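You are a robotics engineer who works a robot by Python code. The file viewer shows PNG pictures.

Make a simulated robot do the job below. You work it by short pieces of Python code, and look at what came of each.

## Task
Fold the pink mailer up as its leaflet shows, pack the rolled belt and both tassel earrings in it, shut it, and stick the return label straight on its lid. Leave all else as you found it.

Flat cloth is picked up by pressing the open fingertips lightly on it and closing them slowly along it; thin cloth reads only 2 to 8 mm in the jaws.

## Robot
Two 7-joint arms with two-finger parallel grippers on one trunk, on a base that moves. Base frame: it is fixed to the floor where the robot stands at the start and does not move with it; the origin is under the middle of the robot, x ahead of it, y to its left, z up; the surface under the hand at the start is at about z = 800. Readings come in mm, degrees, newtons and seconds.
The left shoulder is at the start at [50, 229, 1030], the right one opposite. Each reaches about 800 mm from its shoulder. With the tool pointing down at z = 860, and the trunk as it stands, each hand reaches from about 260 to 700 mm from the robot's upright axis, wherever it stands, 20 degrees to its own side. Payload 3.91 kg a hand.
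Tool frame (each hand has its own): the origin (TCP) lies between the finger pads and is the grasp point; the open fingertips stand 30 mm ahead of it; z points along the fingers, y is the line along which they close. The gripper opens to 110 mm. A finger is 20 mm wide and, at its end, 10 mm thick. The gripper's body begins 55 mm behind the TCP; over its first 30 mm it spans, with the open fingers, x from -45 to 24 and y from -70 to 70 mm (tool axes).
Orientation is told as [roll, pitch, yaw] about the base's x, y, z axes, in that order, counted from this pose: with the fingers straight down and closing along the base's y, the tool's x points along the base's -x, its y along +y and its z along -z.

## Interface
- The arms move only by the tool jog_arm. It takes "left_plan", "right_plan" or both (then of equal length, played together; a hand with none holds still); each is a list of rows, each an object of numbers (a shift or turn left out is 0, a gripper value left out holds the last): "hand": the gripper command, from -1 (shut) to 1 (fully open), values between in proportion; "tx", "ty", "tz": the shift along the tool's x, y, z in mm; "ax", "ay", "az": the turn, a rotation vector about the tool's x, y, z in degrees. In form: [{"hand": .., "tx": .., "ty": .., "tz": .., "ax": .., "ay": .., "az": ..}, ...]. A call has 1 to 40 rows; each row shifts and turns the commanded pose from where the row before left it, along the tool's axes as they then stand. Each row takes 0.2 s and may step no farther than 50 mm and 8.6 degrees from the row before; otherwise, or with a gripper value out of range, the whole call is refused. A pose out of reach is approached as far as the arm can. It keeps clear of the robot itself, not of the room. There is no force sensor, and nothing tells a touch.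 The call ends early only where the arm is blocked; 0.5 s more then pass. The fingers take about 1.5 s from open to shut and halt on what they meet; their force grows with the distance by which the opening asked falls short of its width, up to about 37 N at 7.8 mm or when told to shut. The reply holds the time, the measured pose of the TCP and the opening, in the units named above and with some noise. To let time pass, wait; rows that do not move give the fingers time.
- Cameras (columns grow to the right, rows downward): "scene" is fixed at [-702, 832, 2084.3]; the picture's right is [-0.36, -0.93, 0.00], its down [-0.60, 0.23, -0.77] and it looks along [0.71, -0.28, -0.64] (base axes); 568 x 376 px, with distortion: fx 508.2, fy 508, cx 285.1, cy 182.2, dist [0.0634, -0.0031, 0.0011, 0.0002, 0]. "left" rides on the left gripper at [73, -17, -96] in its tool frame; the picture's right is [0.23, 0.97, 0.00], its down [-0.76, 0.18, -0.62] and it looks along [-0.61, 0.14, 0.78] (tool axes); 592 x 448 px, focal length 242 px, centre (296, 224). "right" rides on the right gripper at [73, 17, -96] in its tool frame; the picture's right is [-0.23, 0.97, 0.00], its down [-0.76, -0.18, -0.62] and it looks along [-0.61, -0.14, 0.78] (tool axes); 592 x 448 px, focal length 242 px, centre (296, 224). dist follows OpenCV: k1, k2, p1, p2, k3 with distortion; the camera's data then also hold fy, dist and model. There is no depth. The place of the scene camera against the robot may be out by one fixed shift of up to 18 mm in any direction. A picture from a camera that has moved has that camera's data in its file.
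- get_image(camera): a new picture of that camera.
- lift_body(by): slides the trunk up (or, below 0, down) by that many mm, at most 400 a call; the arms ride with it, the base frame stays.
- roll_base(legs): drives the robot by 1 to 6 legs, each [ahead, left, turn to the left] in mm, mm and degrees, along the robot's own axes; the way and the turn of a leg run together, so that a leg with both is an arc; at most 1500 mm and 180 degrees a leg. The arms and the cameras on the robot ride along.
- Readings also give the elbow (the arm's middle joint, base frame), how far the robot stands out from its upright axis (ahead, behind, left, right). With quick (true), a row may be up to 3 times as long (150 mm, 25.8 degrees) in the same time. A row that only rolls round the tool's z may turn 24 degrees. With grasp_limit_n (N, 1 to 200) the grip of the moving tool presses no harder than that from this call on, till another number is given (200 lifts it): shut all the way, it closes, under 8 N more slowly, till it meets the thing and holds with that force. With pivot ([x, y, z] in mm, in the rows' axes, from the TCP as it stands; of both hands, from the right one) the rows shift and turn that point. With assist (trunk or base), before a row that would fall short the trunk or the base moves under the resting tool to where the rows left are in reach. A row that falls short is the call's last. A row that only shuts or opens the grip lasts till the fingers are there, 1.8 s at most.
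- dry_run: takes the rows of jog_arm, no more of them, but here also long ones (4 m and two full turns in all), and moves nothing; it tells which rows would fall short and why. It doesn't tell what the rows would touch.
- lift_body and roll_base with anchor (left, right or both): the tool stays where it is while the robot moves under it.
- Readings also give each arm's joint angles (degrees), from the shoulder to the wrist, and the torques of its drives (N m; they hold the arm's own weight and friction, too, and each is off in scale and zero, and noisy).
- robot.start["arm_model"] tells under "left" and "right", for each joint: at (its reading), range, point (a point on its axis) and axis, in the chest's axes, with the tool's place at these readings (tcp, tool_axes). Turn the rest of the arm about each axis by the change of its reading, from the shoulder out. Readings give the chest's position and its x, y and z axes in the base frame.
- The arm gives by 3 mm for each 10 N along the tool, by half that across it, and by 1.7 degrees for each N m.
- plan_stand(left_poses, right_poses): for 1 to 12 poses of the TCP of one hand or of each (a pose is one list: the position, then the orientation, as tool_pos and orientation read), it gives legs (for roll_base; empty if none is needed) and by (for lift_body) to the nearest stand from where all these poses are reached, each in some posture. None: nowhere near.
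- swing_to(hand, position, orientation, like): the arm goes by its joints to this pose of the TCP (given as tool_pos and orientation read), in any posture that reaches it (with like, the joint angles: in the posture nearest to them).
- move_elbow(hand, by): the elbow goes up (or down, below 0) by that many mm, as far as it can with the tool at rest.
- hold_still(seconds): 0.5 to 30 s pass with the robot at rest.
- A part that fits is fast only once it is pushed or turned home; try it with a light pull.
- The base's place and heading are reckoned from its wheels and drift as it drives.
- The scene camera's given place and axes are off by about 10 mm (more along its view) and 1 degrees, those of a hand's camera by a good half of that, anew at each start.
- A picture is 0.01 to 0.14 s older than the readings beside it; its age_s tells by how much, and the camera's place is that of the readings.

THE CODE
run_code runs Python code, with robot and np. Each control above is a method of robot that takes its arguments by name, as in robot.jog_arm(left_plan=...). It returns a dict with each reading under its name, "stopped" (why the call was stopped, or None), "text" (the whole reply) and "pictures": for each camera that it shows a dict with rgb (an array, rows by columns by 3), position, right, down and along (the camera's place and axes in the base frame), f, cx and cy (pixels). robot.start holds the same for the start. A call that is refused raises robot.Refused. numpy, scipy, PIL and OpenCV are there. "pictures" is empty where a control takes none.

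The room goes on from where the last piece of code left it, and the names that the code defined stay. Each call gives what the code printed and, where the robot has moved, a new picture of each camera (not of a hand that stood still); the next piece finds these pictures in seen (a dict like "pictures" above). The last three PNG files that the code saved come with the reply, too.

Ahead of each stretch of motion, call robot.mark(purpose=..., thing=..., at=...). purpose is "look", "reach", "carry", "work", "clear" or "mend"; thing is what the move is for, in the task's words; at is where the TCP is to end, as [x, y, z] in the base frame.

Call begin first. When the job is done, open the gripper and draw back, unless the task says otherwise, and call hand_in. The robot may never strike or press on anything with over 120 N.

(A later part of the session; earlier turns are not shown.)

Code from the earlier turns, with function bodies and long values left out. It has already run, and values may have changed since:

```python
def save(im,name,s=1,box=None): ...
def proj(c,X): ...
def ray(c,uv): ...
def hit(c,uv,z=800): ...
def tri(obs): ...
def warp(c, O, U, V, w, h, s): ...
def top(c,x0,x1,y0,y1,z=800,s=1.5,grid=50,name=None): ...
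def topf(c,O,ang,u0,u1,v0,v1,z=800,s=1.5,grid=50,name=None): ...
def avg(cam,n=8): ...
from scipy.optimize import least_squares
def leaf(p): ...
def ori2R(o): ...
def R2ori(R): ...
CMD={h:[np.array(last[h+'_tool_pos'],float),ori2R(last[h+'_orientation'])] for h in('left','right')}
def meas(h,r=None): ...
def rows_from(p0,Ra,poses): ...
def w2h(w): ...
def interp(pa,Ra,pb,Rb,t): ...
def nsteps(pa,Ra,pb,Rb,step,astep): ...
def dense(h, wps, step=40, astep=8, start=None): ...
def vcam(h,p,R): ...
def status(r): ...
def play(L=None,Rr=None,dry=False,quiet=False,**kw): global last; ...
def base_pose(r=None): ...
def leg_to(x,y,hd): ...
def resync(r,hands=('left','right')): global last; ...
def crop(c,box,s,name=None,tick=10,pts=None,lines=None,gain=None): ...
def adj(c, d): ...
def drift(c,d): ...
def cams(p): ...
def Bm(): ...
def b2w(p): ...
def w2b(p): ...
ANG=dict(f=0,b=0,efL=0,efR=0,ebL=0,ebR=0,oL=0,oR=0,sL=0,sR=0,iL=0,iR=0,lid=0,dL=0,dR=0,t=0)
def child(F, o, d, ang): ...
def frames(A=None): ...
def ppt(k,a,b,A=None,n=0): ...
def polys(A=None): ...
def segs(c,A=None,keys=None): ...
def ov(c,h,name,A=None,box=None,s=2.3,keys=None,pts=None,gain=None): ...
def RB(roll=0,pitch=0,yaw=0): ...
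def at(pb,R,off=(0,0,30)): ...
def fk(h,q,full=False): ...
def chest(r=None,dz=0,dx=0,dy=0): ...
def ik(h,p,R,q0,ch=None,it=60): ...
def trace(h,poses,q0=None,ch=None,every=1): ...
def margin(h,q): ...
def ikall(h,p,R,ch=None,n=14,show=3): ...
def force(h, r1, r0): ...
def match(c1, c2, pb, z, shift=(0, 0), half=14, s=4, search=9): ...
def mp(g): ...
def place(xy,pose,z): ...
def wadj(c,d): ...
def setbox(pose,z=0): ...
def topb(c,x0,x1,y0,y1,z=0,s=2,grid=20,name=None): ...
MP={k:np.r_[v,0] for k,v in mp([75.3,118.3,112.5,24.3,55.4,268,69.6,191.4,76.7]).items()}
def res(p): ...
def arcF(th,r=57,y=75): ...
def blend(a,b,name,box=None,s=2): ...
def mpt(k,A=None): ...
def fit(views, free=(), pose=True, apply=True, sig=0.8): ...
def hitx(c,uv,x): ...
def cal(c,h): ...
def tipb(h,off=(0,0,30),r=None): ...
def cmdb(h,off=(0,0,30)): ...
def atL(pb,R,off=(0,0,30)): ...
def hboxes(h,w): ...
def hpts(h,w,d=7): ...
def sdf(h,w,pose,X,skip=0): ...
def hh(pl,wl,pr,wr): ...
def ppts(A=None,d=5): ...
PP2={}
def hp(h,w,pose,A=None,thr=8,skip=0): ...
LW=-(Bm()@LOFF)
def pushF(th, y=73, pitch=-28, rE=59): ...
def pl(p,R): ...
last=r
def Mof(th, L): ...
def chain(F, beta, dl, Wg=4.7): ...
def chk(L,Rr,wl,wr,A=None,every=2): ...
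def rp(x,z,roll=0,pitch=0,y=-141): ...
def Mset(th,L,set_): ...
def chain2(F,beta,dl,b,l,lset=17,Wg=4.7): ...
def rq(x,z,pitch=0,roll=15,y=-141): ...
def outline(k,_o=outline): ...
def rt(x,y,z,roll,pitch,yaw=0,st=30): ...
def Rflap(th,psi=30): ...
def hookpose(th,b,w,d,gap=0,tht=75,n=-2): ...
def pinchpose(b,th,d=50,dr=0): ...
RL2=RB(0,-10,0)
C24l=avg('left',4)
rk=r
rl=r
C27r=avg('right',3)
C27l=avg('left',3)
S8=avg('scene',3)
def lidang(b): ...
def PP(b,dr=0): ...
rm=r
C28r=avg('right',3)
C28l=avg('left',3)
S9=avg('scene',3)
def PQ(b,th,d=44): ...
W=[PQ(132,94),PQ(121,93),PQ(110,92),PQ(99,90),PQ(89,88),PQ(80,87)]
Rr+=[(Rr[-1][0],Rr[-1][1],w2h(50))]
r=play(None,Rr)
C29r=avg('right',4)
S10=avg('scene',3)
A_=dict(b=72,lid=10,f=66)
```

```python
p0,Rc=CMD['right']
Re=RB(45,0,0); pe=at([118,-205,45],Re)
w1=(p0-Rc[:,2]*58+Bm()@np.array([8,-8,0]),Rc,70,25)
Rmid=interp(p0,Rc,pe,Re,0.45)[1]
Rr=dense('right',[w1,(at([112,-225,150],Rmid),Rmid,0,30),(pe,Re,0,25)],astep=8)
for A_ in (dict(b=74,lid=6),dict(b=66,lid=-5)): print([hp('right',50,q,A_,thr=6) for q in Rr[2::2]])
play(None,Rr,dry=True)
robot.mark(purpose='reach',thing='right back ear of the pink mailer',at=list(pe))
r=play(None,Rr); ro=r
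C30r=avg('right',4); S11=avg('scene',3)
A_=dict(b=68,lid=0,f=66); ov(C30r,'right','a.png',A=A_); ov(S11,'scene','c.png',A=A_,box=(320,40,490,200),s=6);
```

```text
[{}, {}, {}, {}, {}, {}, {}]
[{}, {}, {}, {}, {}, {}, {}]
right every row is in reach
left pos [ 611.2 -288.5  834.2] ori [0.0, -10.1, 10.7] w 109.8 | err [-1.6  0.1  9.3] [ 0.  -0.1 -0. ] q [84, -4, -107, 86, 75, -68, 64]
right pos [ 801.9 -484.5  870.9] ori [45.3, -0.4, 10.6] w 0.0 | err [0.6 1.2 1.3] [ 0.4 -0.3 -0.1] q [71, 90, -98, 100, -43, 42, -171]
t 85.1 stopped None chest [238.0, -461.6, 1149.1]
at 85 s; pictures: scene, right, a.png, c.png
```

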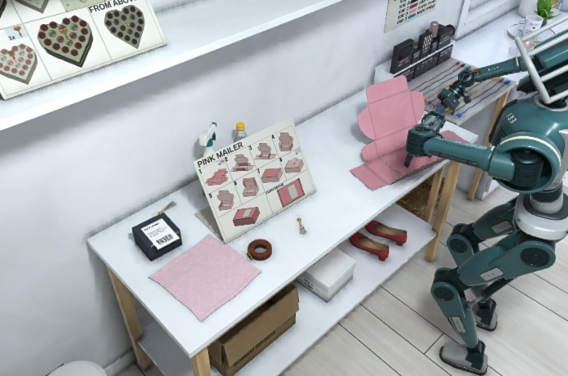

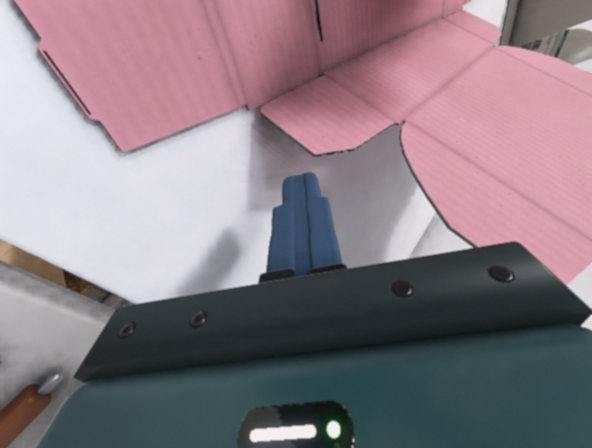

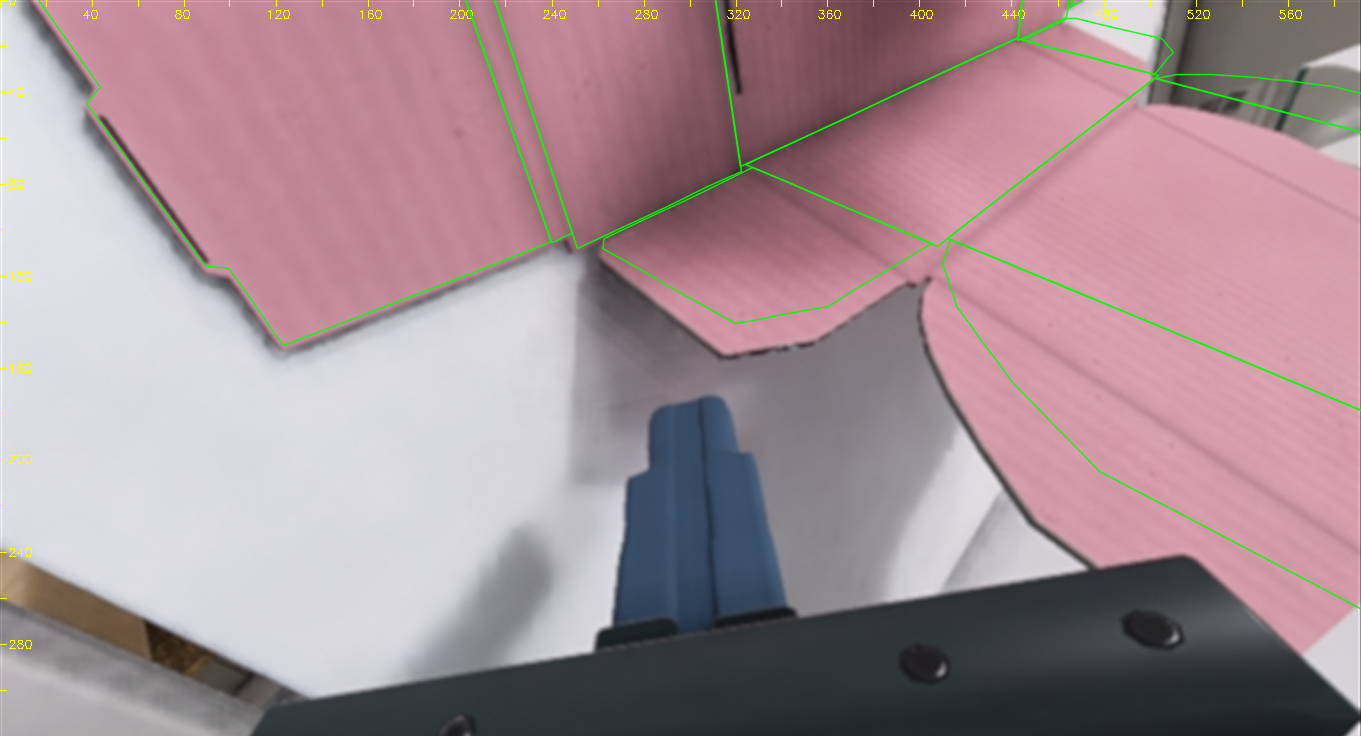

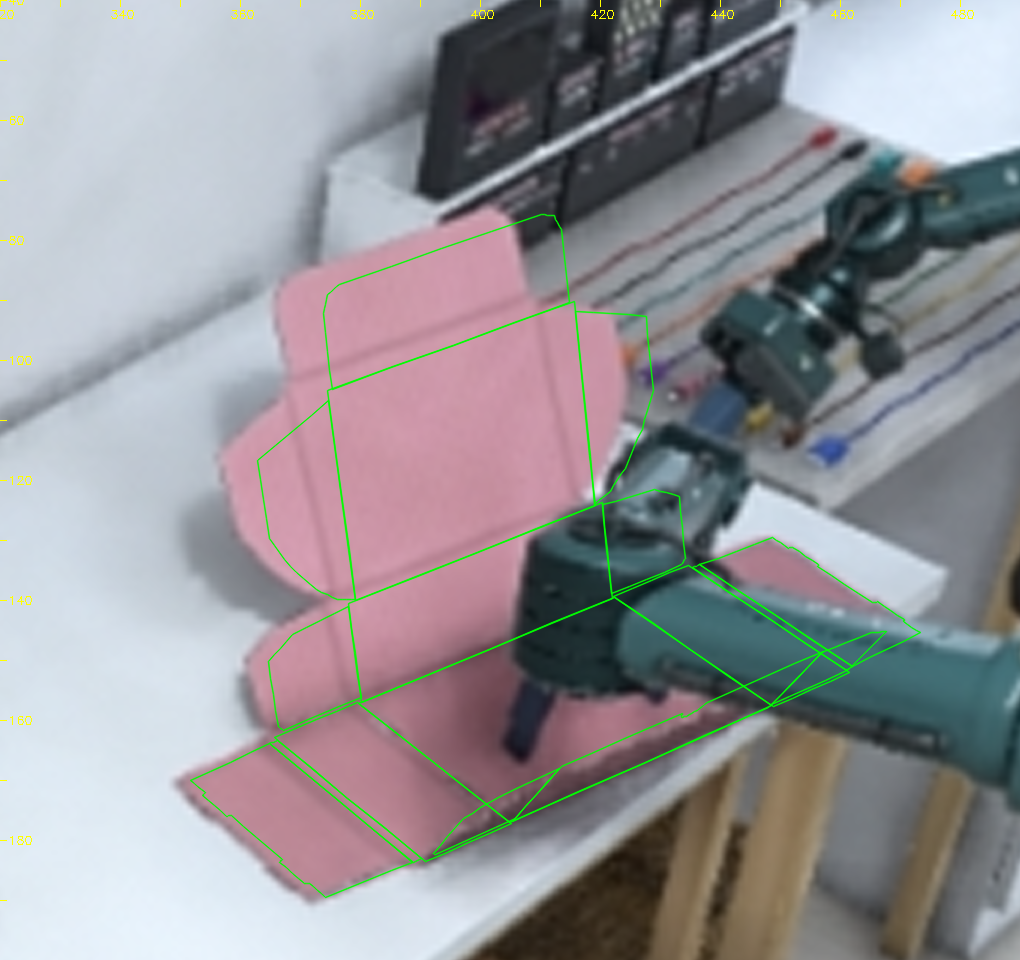

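```python
ANG.update(b=58,lid=0,f=66)
p_=fit([(C30r,'right',{'riB':(123,151.5),('ebR',54.2,72):(314.5,154),('ebR',66,49):(354.5,148),('lid',-109,0):(405,121.5),('dR',65,63.5):(449,226),('lid',109,0):(494,47),'sRB2':(321.5,40.5),'bBR':(323,74)}),
        (C28l,'left',{'sRF1':(41.5,71),'sRF2':(76.5,140),'sLF1':(515,182.5),'sLF2':(472.5,219)})],free=('b','lid'))
ov(C30r,'right','a.png')
def touch(h,w,R,k,a,b,A,off=(0,0,30),side=-1,skip_body=True):
    # hand pose with tool point off over panel point (a,b), backed off along the panel normal until the fingers just touch it
    O,u,v,n=frames(A)[k]; X=b2w(O+PP2[k][:,:1]*u+PP2[k][:,1:]*v-n)
    def pose(t): return (at(O+a*u+b*v-n+side*n*t,R,off),R)
    def d(t):
        Q=(X-pose(t)[0])@R; m=1e9
        for c,e in hboxes(h,w)[:4]:
            dd=np.abs(Q-c)-e; m=min(m,(np.linalg.norm(np.maximum(dd,0),axis=1)+np.minimum(dd.max(1),0)).min())
        return m-1
    t=60
    while t>-5 and d(t)>0.15: t-=max(0.15,d(t)*0.9)
    p=pose(t)[0]; return (p-(LW if h=='left' else 0),R)
def earR(k,phi):
    s=1 if k[2]=='L' else -1; t=phi/135
    if k[1]=='b': return RB(-s*(34-14*t),4-10*t,s*20)
    return RB(-s*(8+8*t),-14+14*t,0)
def sweep(h,k,phis,dw=lambda phi:0):
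    out=[]
    for phi in phis:
        A={k:phi,k[1]:ANG[k[1]]+dw(phi)}; out.append((*touch(h,0,earR(k,phi),k,34,51,A),None,30))
    return out
dw=lambda phi:np.interp(phi,[0,35,70,100,135],[0,7,4,-2,-8])
PH=(-8,8,26,44,62,80,98,116,132)
SW=sweep('right','ebR',PH,dw)
HL2=(atL([-8,48,-8],RL2,(10,0,30)),RL2)
for phi,q in zip(PH,SW): print(phi,w2b(q[0]+q[1][:,2]*30).round(),hp('right',0,q,{'ebR':phi,'b':58+dw(phi)},thr=10),hh(HL2,110,q,0))
trace('right',SW,every=2)
```

```text
pose [-0.   0.5 -0. ] +- [1.1 1.  0.1] {'b': '59.0+-0.5', 'lid': '1.4+-1.4'} cam [[-0.8, 0.8, 0.2], [0.8, -0.8, -0.4]]
res [-0.9  0.7  0.2  0.7 -0.1  2.4 -0.2 -0.8  0.5 -2.1 -2.5  1.   3.4 -0.9 -0.4  0.2 -0.1 -2.  -0.8  0.9 -0.7 -0.4  0.1 -0.1  0.1 -0.3  0.3 -0.2 -1.9  1.  -0.
  0.  -0.   0.   0. ]
-8 [ 131. -161.    6.] {'ebR': (0.4, 3), 'dR': (2.0, 4), 'table': np.float64(1.7)} (157.7, 7)
8 [ 110. -170.   19.] {'ebR': (0.2, 3), 'dR': (9.9, 4)} (162.9, 7)
26 [  88. -171.   32.] {'ebR': (0.2, 1)} (158.7, 0)
44 [  70. -166.   40.] {'ebR': (1.1, 1)} (145.8, 0)
62 [  57. -153.   47.] {'ebR': (0.8, 1)} (129.7, 0)
80 [  50. -138.   53.] {'ebR': (1.2, 0)} (113.1, 4)
98 [  50. -121.   57.] {'ebR': (1.4, 0)} (92.7, 4)
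116 [  55. -102.   57.] {'ebR': (1.3, 0)} (70.4, 4)
132 [ 62. -89.  54.] {'ebR': (1.3, 0)} (55.4, 4)
0 [  62   81  -90  104  -81   34 -116] err 0.0 elbow [ -64. -499.  315.]
2 [  61   88  -86  118  -94   38 -102] err 0.0 elbow [ -88. -520.  332.]
4 [  61   87  -83  127 -107   46  -86] err 0.0 elbow [ -83. -517.  331.]
6 [  63   79  -80  129 -113   58  -76] err 0.0 elbow [ -54. -490.  314.]
8 [  65   69  -80  124 -116   66  -72] err 0.0 elbow [ -23. -450.  295.]
at 85 s; pictures: a.png
```

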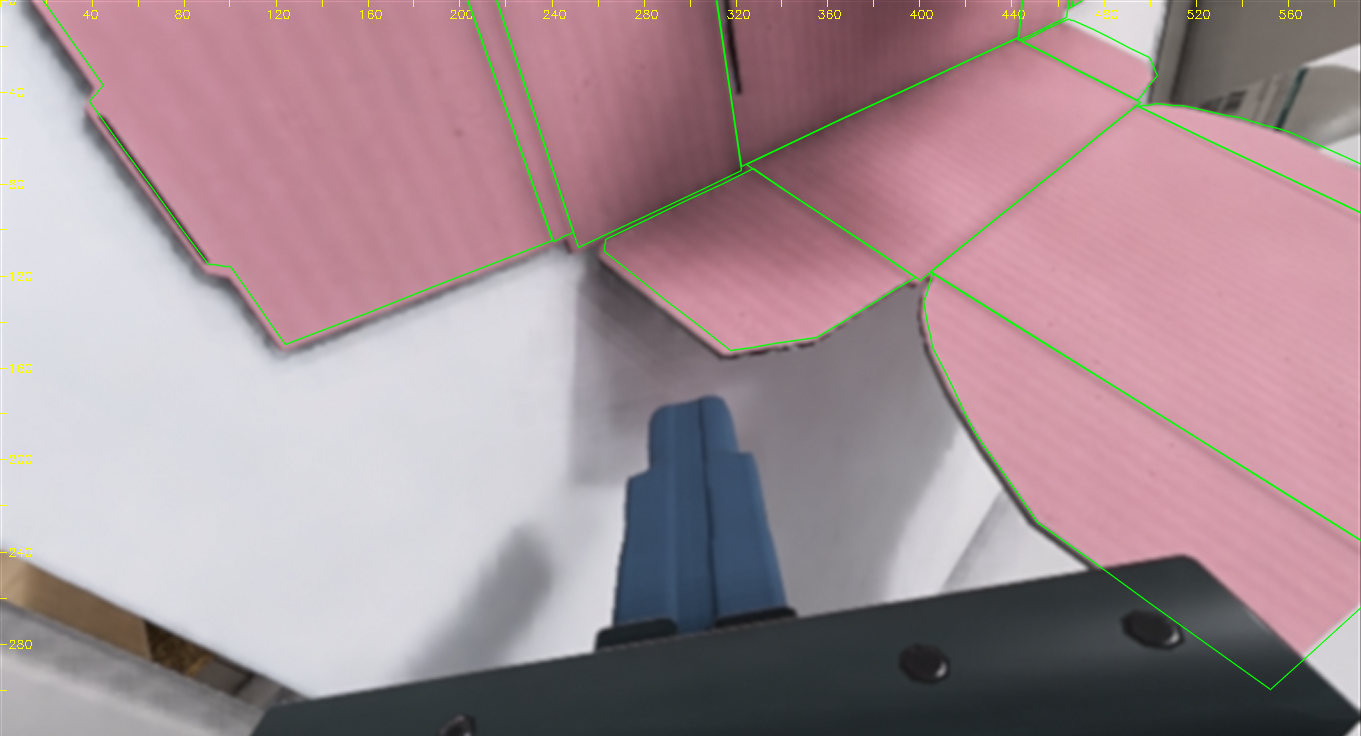

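```python
def earR(k,phi):
    s=1 if k[2]=='L' else -1; t=max(0,phi)/135
    if k[1]=='b': return RB(-s*(43-25*t),2-6*t,s*20)
    return RB(-s*(30-14*t),-12+12*t,0)
def sweep(h,k,phis,dw=lambda phi:0):
    out=[]
    for phi in phis:
        A={k:phi,k[1]:ANG[k[1]]+dw(phi)}; out.append((*touch(h,0,earR(k,phi),k,np.interp(phi,[0,60,110],[40,30,25]),np.interp(phi,[0,40],[57,52]),A),None,30))
    return out
dw=lambda phi:np.interp(phi,[0,35,70,100,135],[0,7,4,-1,-6])
PH=(-6,10,28,46,64,82,100,118,130,136)
SW=sweep('right','ebR',PH,dw)
for phi,q in zip(PH,SW): print(phi,w2b(q[0]+q[1][:,2]*30).round(),hp('right',0,q,{'ebR':phi,'b':59+dw(phi)},thr=10),hh(HL2,110,q,0))
L=dense('left',[(atL([-32,3,12],RL2,(10,0,30)),RL2,None,22),(atL([-10,45,12],RL2,(10,0,30)),RL2,None,25),(atL([-8,48,3],RL2,(10,0,30)),RL2,None,10),(HL2[0],RL2,None,6)])
Ra_=earR('ebR',0)
Rr=dense('right',[(at([131,-196,24],Ra_),Ra_,None,15),(*SW[0][:3],10)],astep=6)
print(len(L),len(Rr),[hp('right',0,q,thr=6) for q in Rr]); play(L,Rr+dense('right',SW[1:],start=SW[0][:2]),dry=True)
```

```text
-6 [ 128. -169.   15.] {'ebR': (1.1, 1), 'table': np.float64(9.9)} (174.3, 7)
10 [ 107. -175.   26.] {'ebR': (1.1, 1)} (171.7, 0)
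28 [  85. -173.   35.] {'ebR': (1.2, 1)} (158.8, 0)
46 [  66. -164.   40.] {'ebR': (1.1, 1)} (143.5, 0)
64 [  53. -152.   44.] {'ebR': (1.1, 0)} (127.1, 0)
82 [  45. -136.   48.] {'ebR': (1.2, 0)} (109.3, 0)
100 [  44. -118.   50.] {'ebR': (1.0, 0)} (90.4, 4)
118 [  48. -100.   49.] {'ebR': (1.1, 0)} (67.2, 4)
130 [ 53. -90.  47.] {'ebR': (1.1, 0)} (53.8, 4)
136 [ 56. -85.  46.] {'ebR': (1.1, 0)} (47.9, 4)
6 7 [{}, {}, {}, {}, {}, {}, {}]
left every row is in reach
right every row is in reach
at 85 s; pictures: scene
```

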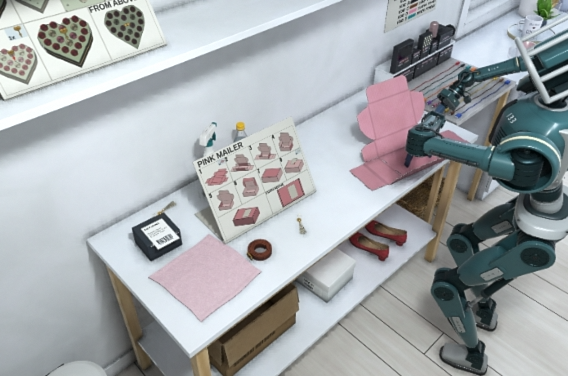

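```python
robot.mark(purpose='reach',thing='right back ear of the pink mailer',at=list(SW[0][0]))
r=play(L,Rr,quiet=True); rp_=r
robot.mark(purpose='work',thing='right back ear of the pink mailer: fold it in',at=list(SW[-1][0]))
r=play(None,dense('right',SW[1:])); rq_=r
C31r=avg('right',4); C31l=avg('left',3)
A_=dict(b=53,ebR=136); ov(C31r,'right','a.png',A=A_); ov(C31l,'left','b.png',A=A_); print(last['right_joint torques'],force('left',rq_,rp_))
```

```text
left pos [ 628.3 -232.9  833.8] ori [0.0, -10.0, 10.9] w 109.8 | err [-2.   3.   8.9] [ 0.  -0.   0.2] q [84, 0, -106, 81, 78, -67, 54]
right pos [ 711.4 -364.9  879.2] ori [17.9, -4.2, -9.6] w 0.0 | err [0.8 1.8 1.5] [ 0.1 -0.2 -0.3] q [80, 66, -97, 122, -113, 63, -68]
t 88.9 stopped None chest [238.1, -461.4, 1149.5]
[9.45, 1.26, 5.53, 1.21, -0.22, -0.59, 0.0] (array([-1.8, -0.4, -0.1]), array([-1.  ,  0.45,  0.22,  1.01,  0.17,  0.4 , -0.07]))
at 89 s; pictures: scene, right, left, a.png, b.png
```

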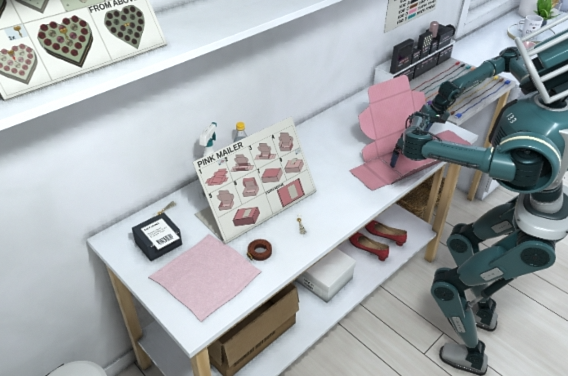

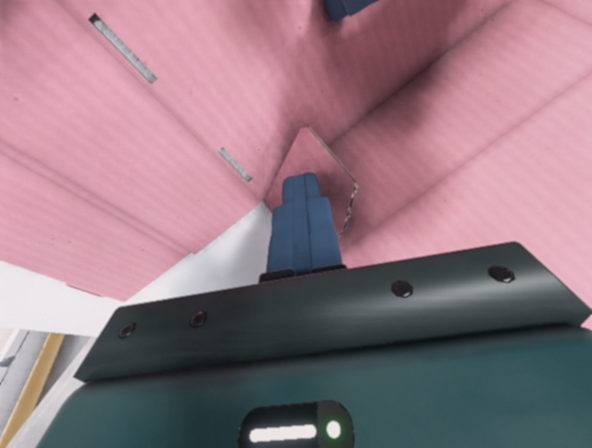

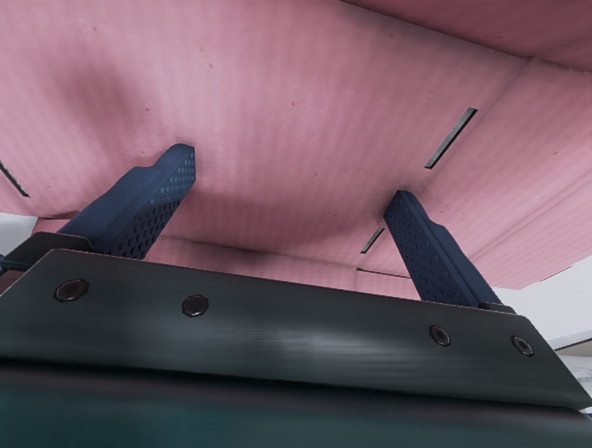

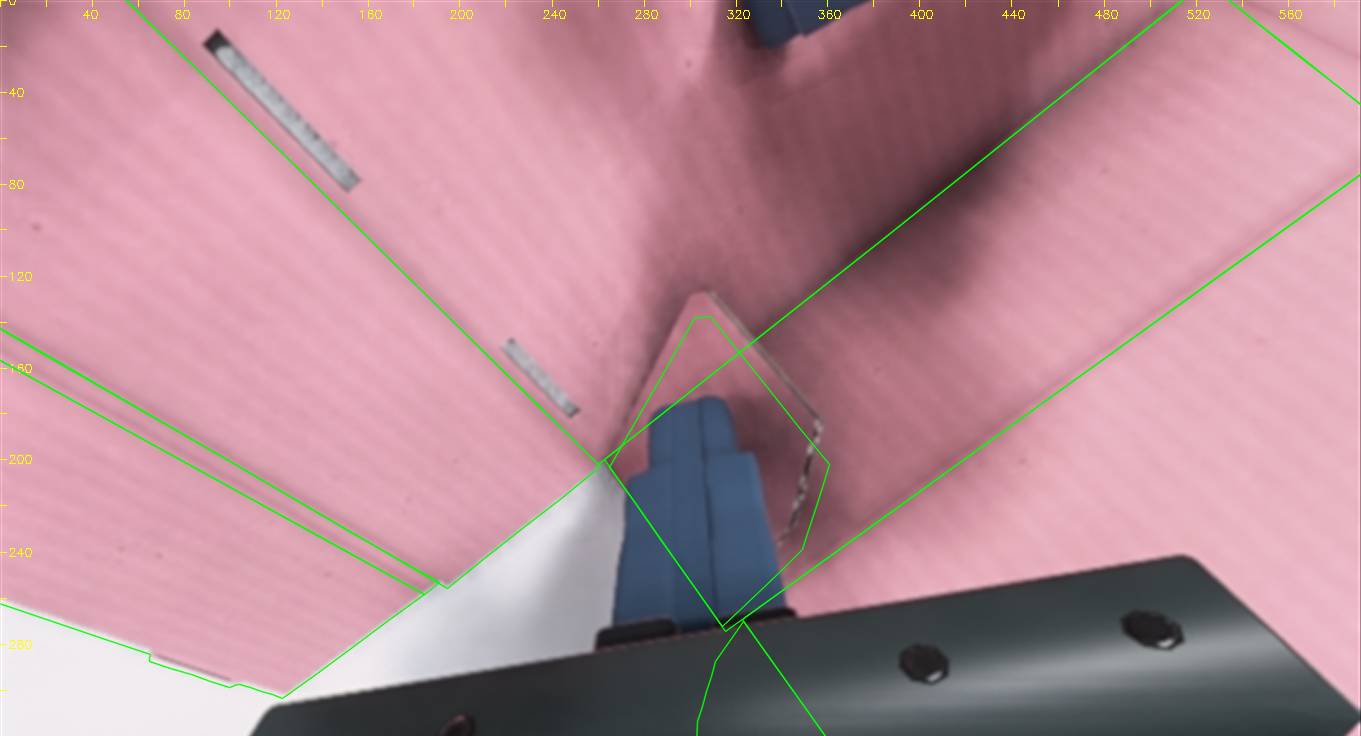

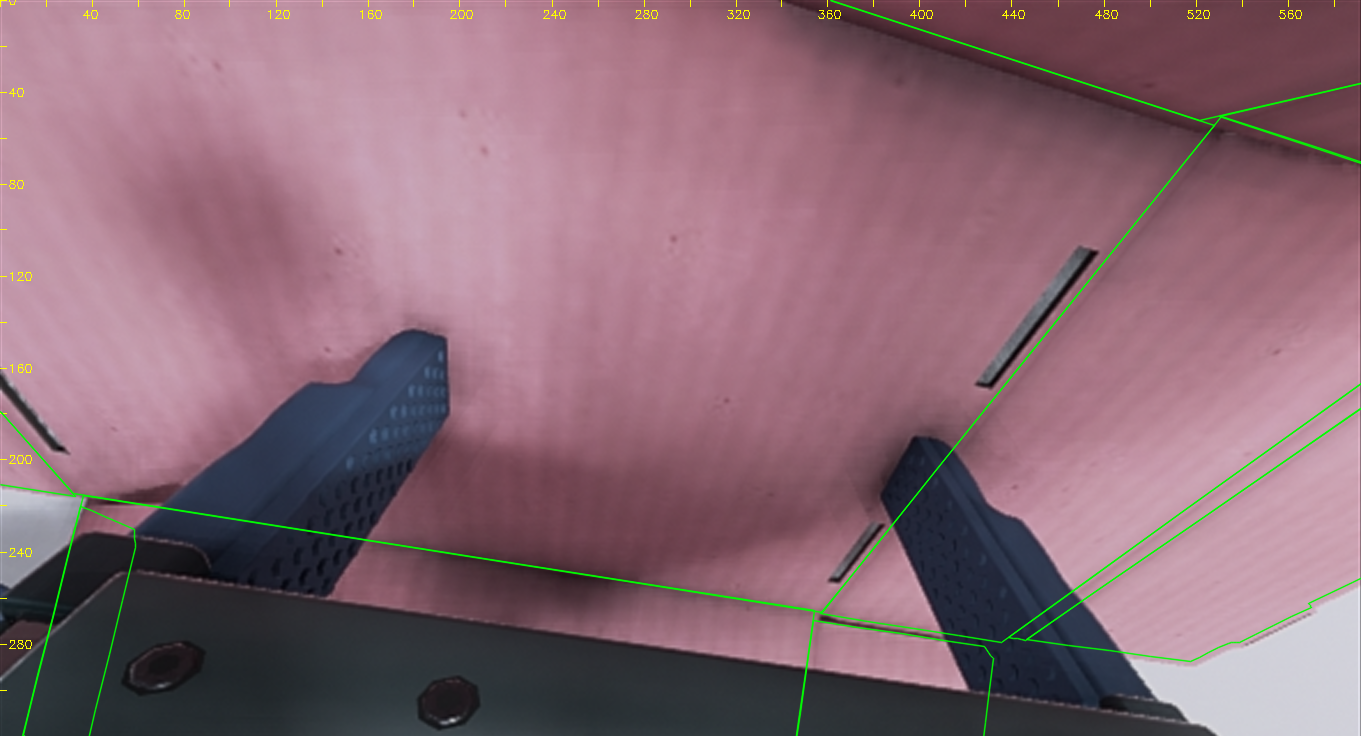

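```python
ANG.update(b=55,ebR=128)
p_=fit([(C31r,'right',{'sRF1':(91,16),'sRF2':(153,81),'sRB1':(220,148.5),'sRB2':(249,180),'riB':(123.5,303),('ebR',54.2,72,-1):(357,183),('ebR',7,72,-1):(309,127),('ebR',66,49,-1):(342,231)})],free=('b','ebR'),apply=False)
ANG.update(b=59,ebR=66)
S2_=sweep('right','ebR',(144,120,95,70),dw)
Rf0=earR('efR',0)
dwf=lambda phi:np.interp(phi,[0,35,70,100,135],[0,7,4,-1,-5])
SWf=sweep('right','efR',(-8,10,28,46,64,82,100,118,132,142),dwf)
for phi,q in zip((-8,10,28,46,64,82,100,118,132,142),SWf): print(phi,w2b(q[0]+q[1][:,2]*30).round(),hp('right',0,q,{'efR':phi,'f':66+dwf(phi)},thr=10),hh(HL2,110,q,0))
trace('right',SWf,every=3)
Rm=RB(30,-6,-8)
Rr2=dense('right',[(at([25,-178,50],Rm),Rm,None,30),(at([-70,-208,45],Rf0),Rf0,None,35),(at([-128,-200,30],Rf0),Rf0,None,25)],start=S2_[-1][:2])
print([hp('right',0,q,thr=8) for q in Rr2])
play(None,dense('right',S2_)+Rr2+dense('right',SWf,start=Rr2[-1][:2]),dry=True)
```

```text
pose [ 0.3  0.2 -0.1] +- [1.1 1.  0.2] {'b': '62.2+-0.7', 'ebR': '141.6+-0.9'} cam [[-0.0, -0.0, 0.6]]
res [-0.  -0.   0.6 -0.3  0.1  0.5 -0.1 -0.6  0.9  0.8  0.4 -0.8 -0.4  0.1  0.8 -1.5 -0.2  4.7 -4.9  0.   0.  -0.   0.1  0.2]
-8 [-115. -170.   26.] {'efR': (1.1, 2)} (163.9, 4)
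10 [ -95. -173.   33.] {'efR': (1.1, 0)} (159.2, 0)
28 [ -76. -170.   37.] {'efR': (1.1, 0)} (148.6, 0)
46 [ -60. -163.   39.] {'efR': (1.1, 0)} (136.7, 0)
64 [ -47. -150.   42.] {'efR': (1.1, 0)} (121.8, 0)
82 [ -40. -135.   44.] {'efR': (1.1, 0)} (105.8, 0)
100 [ -38. -119.   46.] {'efR': (1.1, 0)} (89.0, 0)
118 [ -40. -103.   46.] {'efR': (1.0, 0)} (72.8, 4)
132 [-46. -90.  44.] {'efR': (1.1, 0)} (56.9, 4)
142 [-50. -83.  42.] {'efR': (1.0, 0)} (48.2, 4)
0 [  61  100 -114  144 -161   38  -73] err 125.0 elbow [-142. -552.  357.]
3 [  50   94  -84  144 -128   45  -88] err 29.2 elbow [-110. -535.  348.]
6 [  55   78  -77  139 -115   62  -87] err 0.0 elbow [ -55. -489.  303.]
9 [  59   66  -77  135 -112   72  -81] err 0.0 elbow [ -21. -440.  275.]
[{'ebR': (5.6, 0)}, {}, {}, {}, {}, {}, {'efR': (7.7, 0)}, {}]
right right hand would fall short: row 9, 10, 11, 12 (row 9: joint 4 at its end (1 is at the shoulder); short by 35.0 mm and 3.0 degrees; another posture of the arm reaches the last pose; with assist the robot looks for a place from which the rows are in reach)
at 89 s; pictures: scene
```

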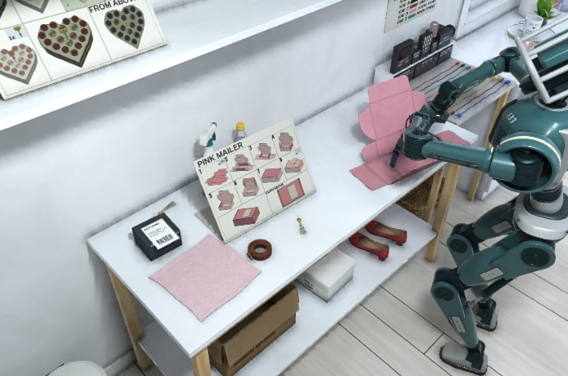

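```python
def fit(views,free=(),pose=True,apply=True,sig=0.8,show=True):
    n=len(free)
    def res(p):
        A=dict(zip(free,p[3:3+n])); r=[]; F=frames(A)
        def W(k):
            X=MP[k] if isinstance(k,str) else F[k[0]][0]+k[1]*F[k[0]][1]+k[2]*F[k[0]][2]+(k[3] if len(k)>3 else 0)*F[k[0]][3]
            return place(X,p[:3],X[2])
        for i,(C,h,O) in enumerate(views):
            d=p[3+n+3*i:6+n+3*i]; c=wadj(cal(C,h),np.r_[d,0,0,0]); r+=list(d/(1.2 if h!='scene' else 3))
            for k,uv in O.items():
                if k[0]=='line':
                    nrm=np.cross(W(k[1])-c['position'],W(k[2])-c['position']); nrm/=np.linalg.norm(nrm)
                    r+=[ray(c,u)@nrm*c['f']/sig for u in uv]
                else: r+=list((proj(c,W(k))-np.array(uv))/sig)
        r+=list(p[:3]/(np.array([50,50,20]) if pose else 0.05))+[(p[3+i]-ANG[k])/60 for i,k in enumerate(free)]
        return np.array(r)
    s=least_squares(res,np.r_[0,0,0,[ANG[k] for k in free],np.zeros(3*len(views))],loss='soft_l1'); p=s.x
    sd=np.sqrt(np.diag(np.linalg.inv(s.jac.T@s.jac)))
    print('pose',p[:3].round(1),'+-',sd[:3].round(1),{k:'%.1f+-%.1f'%(p[3+i],sd[3+i]) for i,k in enumerate(free)},'cam',(p[3+n:].reshape(-1,3)@Bm()).round(1).tolist())
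    if show: print('res',s.fun.round(1))
    if apply: setbox(p[:3]); ANG.update(dict(zip(free,p[3:3+n])))
    return p
LIDH=('line',('lid',-100,0),('lid',100,0))
ANG.update(b=55,ebR=130)
p_=fit([(C31r,'right',{'sRF1':(91,16),'sRF2':(153,81),'sRB1':(220,148.5),'sRB2':(249,180),'riB':(123.5,303),('ebR',54.2,72,-1):(357,183),('ebR',7,72,-1):(309,127),LIDH:[(588,72),(430,190)]})],free=('b','ebR'),apply=False)
ANG.update(b=59,ebR=66)
S2_=sweep('right','ebR',(141,118,92,66) if p_[4]<136 else (118,92,66),dw)
Rm=RB(24,0,-10); pz=at([20,-185,55],Rm)
robot.mark(purpose='clear',thing='right back ear of the pink mailer',at=list(pz))
r=play(None,dense('right',S2_+[(pz,Rm,None,25)]))
C32r=avg('right',4); ov(C32r,'right','a.png');
```

```text
pose [ 0.1  0.2 -0. ] +- [1.3 1.2 0.2] {'b': '62.2+-0.6', 'ebR': '142.1+-0.8'} cam [[-0.0, -0.0, 0.8]]
res [-0.  -0.   0.6 -0.4  0.3  0.4 -0.2 -0.6  0.7  0.9  0.1 -0.2 -0.6  0.9  0.1 -0.7 -0.6 -1.9  0.8  0.   0.  -0.   0.1  0.2]
left pos [ 628.3 -232.9  833.8] ori [0.0, -10.0, 10.9] w 109.8 | err [-2.   3.   8.9] [ 0.  -0.   0.2] q [84, 0, -106, 81, 78, -67, 54]
right pos [ 694.9 -474.3  886.4] ori [24.2, -0.3, 0.7] w 0.0 | err [-2.4  0.9  0.6] [ 0.2 -0.3 -0. ] q [75, 94, -96, 132, -99, 50, -101]
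t 90.5 stopped None chest [238.0, -461.5, 1149.6]
at 90 s; pictures: scene, right, a.png
```

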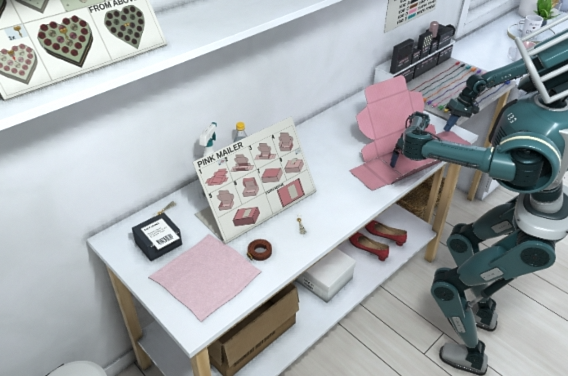

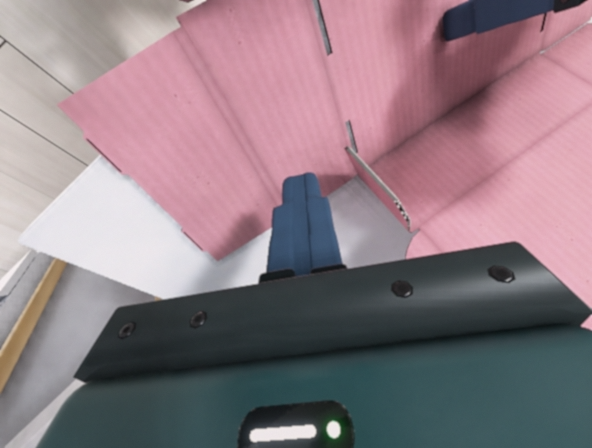

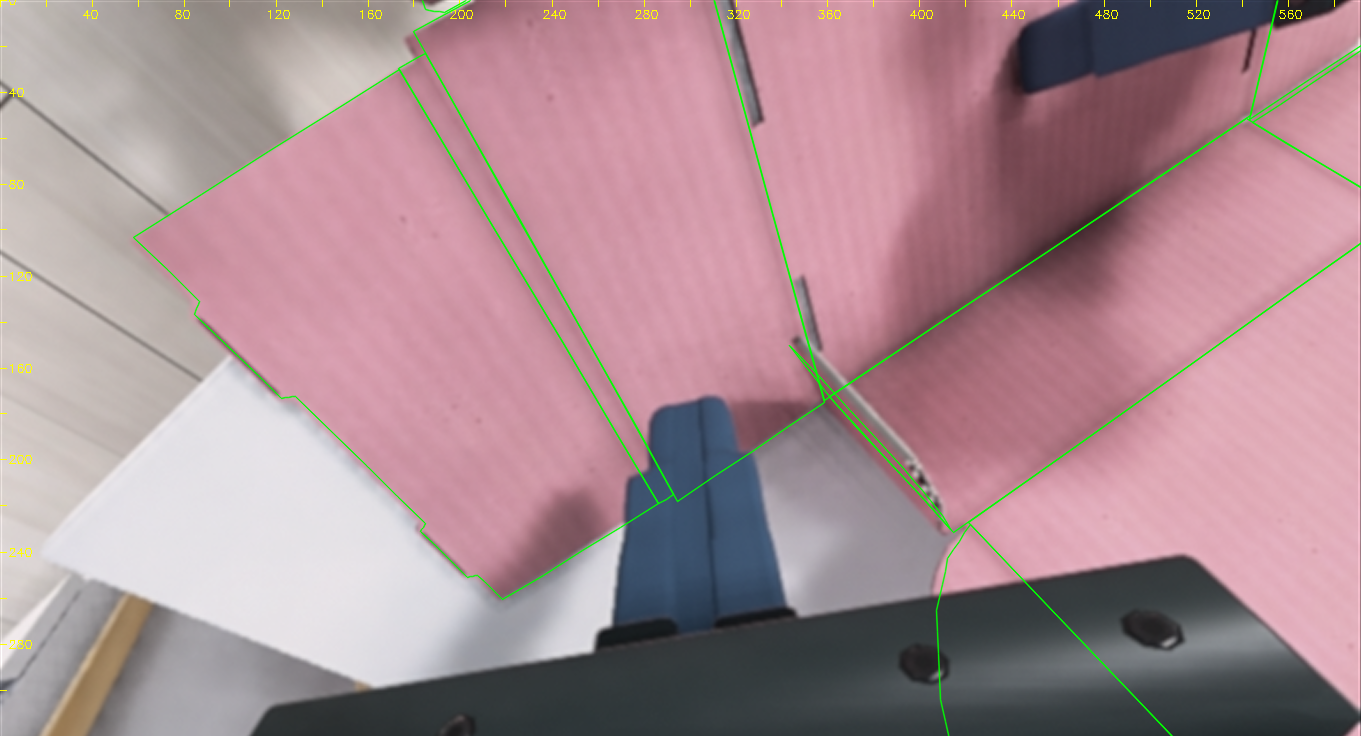

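```python
import inspect
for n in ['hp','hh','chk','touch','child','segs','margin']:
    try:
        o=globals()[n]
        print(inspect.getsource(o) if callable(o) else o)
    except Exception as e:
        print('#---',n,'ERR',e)
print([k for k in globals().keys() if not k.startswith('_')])
print(last['text'])
S=avg('scene',8); CL=avg('left',4); CR=avg('right',4)
crop(S,(0,0,568,376),2.2,'s.png',tick=20); ov(CL,'left','l.png'); ov(CR,'right','r.png')
```

```text
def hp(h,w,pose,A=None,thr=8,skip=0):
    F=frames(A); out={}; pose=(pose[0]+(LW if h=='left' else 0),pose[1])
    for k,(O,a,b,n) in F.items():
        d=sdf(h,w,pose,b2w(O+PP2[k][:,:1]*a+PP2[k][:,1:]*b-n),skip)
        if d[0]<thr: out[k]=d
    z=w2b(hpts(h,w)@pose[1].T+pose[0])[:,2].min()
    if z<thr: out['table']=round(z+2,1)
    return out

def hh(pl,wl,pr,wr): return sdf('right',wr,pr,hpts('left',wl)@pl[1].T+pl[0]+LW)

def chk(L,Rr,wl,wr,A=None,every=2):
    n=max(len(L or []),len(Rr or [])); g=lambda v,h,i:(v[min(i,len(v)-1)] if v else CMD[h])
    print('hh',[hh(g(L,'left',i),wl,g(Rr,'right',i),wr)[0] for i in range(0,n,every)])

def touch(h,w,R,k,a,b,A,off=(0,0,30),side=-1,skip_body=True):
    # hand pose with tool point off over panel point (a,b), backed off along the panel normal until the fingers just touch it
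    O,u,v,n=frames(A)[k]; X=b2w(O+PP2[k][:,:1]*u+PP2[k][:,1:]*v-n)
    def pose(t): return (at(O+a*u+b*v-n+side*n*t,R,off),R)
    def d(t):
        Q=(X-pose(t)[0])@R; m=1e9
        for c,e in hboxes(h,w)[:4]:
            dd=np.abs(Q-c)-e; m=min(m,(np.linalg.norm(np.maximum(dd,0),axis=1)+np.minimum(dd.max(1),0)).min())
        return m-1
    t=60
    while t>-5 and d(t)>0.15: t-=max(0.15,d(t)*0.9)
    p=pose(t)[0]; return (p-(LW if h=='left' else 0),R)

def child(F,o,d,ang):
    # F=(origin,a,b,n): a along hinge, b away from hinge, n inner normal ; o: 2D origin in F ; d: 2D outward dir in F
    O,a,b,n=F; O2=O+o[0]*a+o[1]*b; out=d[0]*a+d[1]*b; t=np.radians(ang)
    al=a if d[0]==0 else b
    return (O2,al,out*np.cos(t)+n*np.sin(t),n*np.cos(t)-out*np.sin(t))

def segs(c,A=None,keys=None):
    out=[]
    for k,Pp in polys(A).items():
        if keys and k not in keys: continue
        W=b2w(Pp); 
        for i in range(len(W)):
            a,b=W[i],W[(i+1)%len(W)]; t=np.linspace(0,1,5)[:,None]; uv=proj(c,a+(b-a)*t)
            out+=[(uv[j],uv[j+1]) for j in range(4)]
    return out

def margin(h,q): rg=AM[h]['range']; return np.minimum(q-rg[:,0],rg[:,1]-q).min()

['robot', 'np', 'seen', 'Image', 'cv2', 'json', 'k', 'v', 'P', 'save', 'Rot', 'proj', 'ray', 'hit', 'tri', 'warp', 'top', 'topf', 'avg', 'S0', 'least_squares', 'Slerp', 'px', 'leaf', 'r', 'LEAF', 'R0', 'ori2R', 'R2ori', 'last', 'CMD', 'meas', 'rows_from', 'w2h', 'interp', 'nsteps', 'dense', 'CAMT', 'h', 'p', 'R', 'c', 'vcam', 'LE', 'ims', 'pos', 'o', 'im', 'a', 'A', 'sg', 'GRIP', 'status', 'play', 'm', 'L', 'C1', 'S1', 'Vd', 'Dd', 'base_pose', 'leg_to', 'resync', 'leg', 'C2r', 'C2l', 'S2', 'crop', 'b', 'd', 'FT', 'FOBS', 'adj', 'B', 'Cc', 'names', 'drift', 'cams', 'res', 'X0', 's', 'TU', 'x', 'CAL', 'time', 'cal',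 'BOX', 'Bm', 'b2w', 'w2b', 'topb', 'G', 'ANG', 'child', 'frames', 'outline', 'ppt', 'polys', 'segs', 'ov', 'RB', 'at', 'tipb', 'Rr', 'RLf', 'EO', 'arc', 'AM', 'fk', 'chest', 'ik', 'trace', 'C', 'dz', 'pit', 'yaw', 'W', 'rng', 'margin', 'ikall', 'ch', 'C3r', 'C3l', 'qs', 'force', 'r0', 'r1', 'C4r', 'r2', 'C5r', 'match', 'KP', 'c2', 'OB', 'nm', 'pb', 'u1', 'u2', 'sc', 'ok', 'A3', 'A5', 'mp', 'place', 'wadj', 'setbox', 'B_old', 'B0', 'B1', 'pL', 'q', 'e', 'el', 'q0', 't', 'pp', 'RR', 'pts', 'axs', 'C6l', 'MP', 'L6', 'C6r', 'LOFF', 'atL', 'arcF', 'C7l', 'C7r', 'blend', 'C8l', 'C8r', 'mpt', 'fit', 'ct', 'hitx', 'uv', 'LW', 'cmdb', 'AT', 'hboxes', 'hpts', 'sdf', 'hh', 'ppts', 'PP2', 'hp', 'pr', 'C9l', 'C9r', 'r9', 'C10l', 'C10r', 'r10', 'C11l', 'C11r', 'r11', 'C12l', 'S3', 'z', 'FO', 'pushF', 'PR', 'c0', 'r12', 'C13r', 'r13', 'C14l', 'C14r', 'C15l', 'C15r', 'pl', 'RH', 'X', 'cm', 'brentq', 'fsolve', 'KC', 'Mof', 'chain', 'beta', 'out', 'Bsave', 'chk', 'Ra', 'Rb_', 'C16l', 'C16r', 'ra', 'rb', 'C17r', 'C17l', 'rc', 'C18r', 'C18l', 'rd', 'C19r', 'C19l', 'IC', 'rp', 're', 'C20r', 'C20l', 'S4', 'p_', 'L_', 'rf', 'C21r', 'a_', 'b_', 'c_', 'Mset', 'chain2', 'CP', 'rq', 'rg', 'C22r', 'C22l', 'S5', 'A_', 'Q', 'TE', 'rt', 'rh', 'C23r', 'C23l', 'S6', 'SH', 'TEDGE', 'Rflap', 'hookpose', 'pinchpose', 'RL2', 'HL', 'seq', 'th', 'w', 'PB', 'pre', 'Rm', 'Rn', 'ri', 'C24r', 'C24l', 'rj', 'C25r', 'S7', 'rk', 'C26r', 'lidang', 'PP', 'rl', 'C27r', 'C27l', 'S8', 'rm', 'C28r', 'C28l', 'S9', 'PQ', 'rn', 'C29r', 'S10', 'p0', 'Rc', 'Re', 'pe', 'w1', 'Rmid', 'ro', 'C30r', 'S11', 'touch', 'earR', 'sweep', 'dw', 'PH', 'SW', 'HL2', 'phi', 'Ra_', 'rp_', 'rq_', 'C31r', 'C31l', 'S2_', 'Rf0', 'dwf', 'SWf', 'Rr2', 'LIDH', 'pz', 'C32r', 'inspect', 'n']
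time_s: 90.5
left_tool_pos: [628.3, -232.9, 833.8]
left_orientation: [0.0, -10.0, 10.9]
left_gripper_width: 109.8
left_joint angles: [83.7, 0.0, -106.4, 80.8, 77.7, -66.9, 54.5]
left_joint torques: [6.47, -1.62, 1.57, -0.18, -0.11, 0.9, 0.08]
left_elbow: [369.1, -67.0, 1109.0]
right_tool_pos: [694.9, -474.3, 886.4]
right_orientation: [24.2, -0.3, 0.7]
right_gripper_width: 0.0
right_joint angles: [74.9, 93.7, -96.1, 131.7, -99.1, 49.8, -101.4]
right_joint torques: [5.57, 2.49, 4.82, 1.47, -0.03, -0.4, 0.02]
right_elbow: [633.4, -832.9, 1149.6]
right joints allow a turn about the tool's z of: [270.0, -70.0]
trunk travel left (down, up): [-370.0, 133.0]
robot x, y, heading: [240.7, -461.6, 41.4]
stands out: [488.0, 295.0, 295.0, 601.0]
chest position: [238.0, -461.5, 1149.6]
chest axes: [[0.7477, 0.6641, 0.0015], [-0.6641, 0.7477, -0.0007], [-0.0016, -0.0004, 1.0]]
at 90 s; pictures: s.png, l.png, r.png
```

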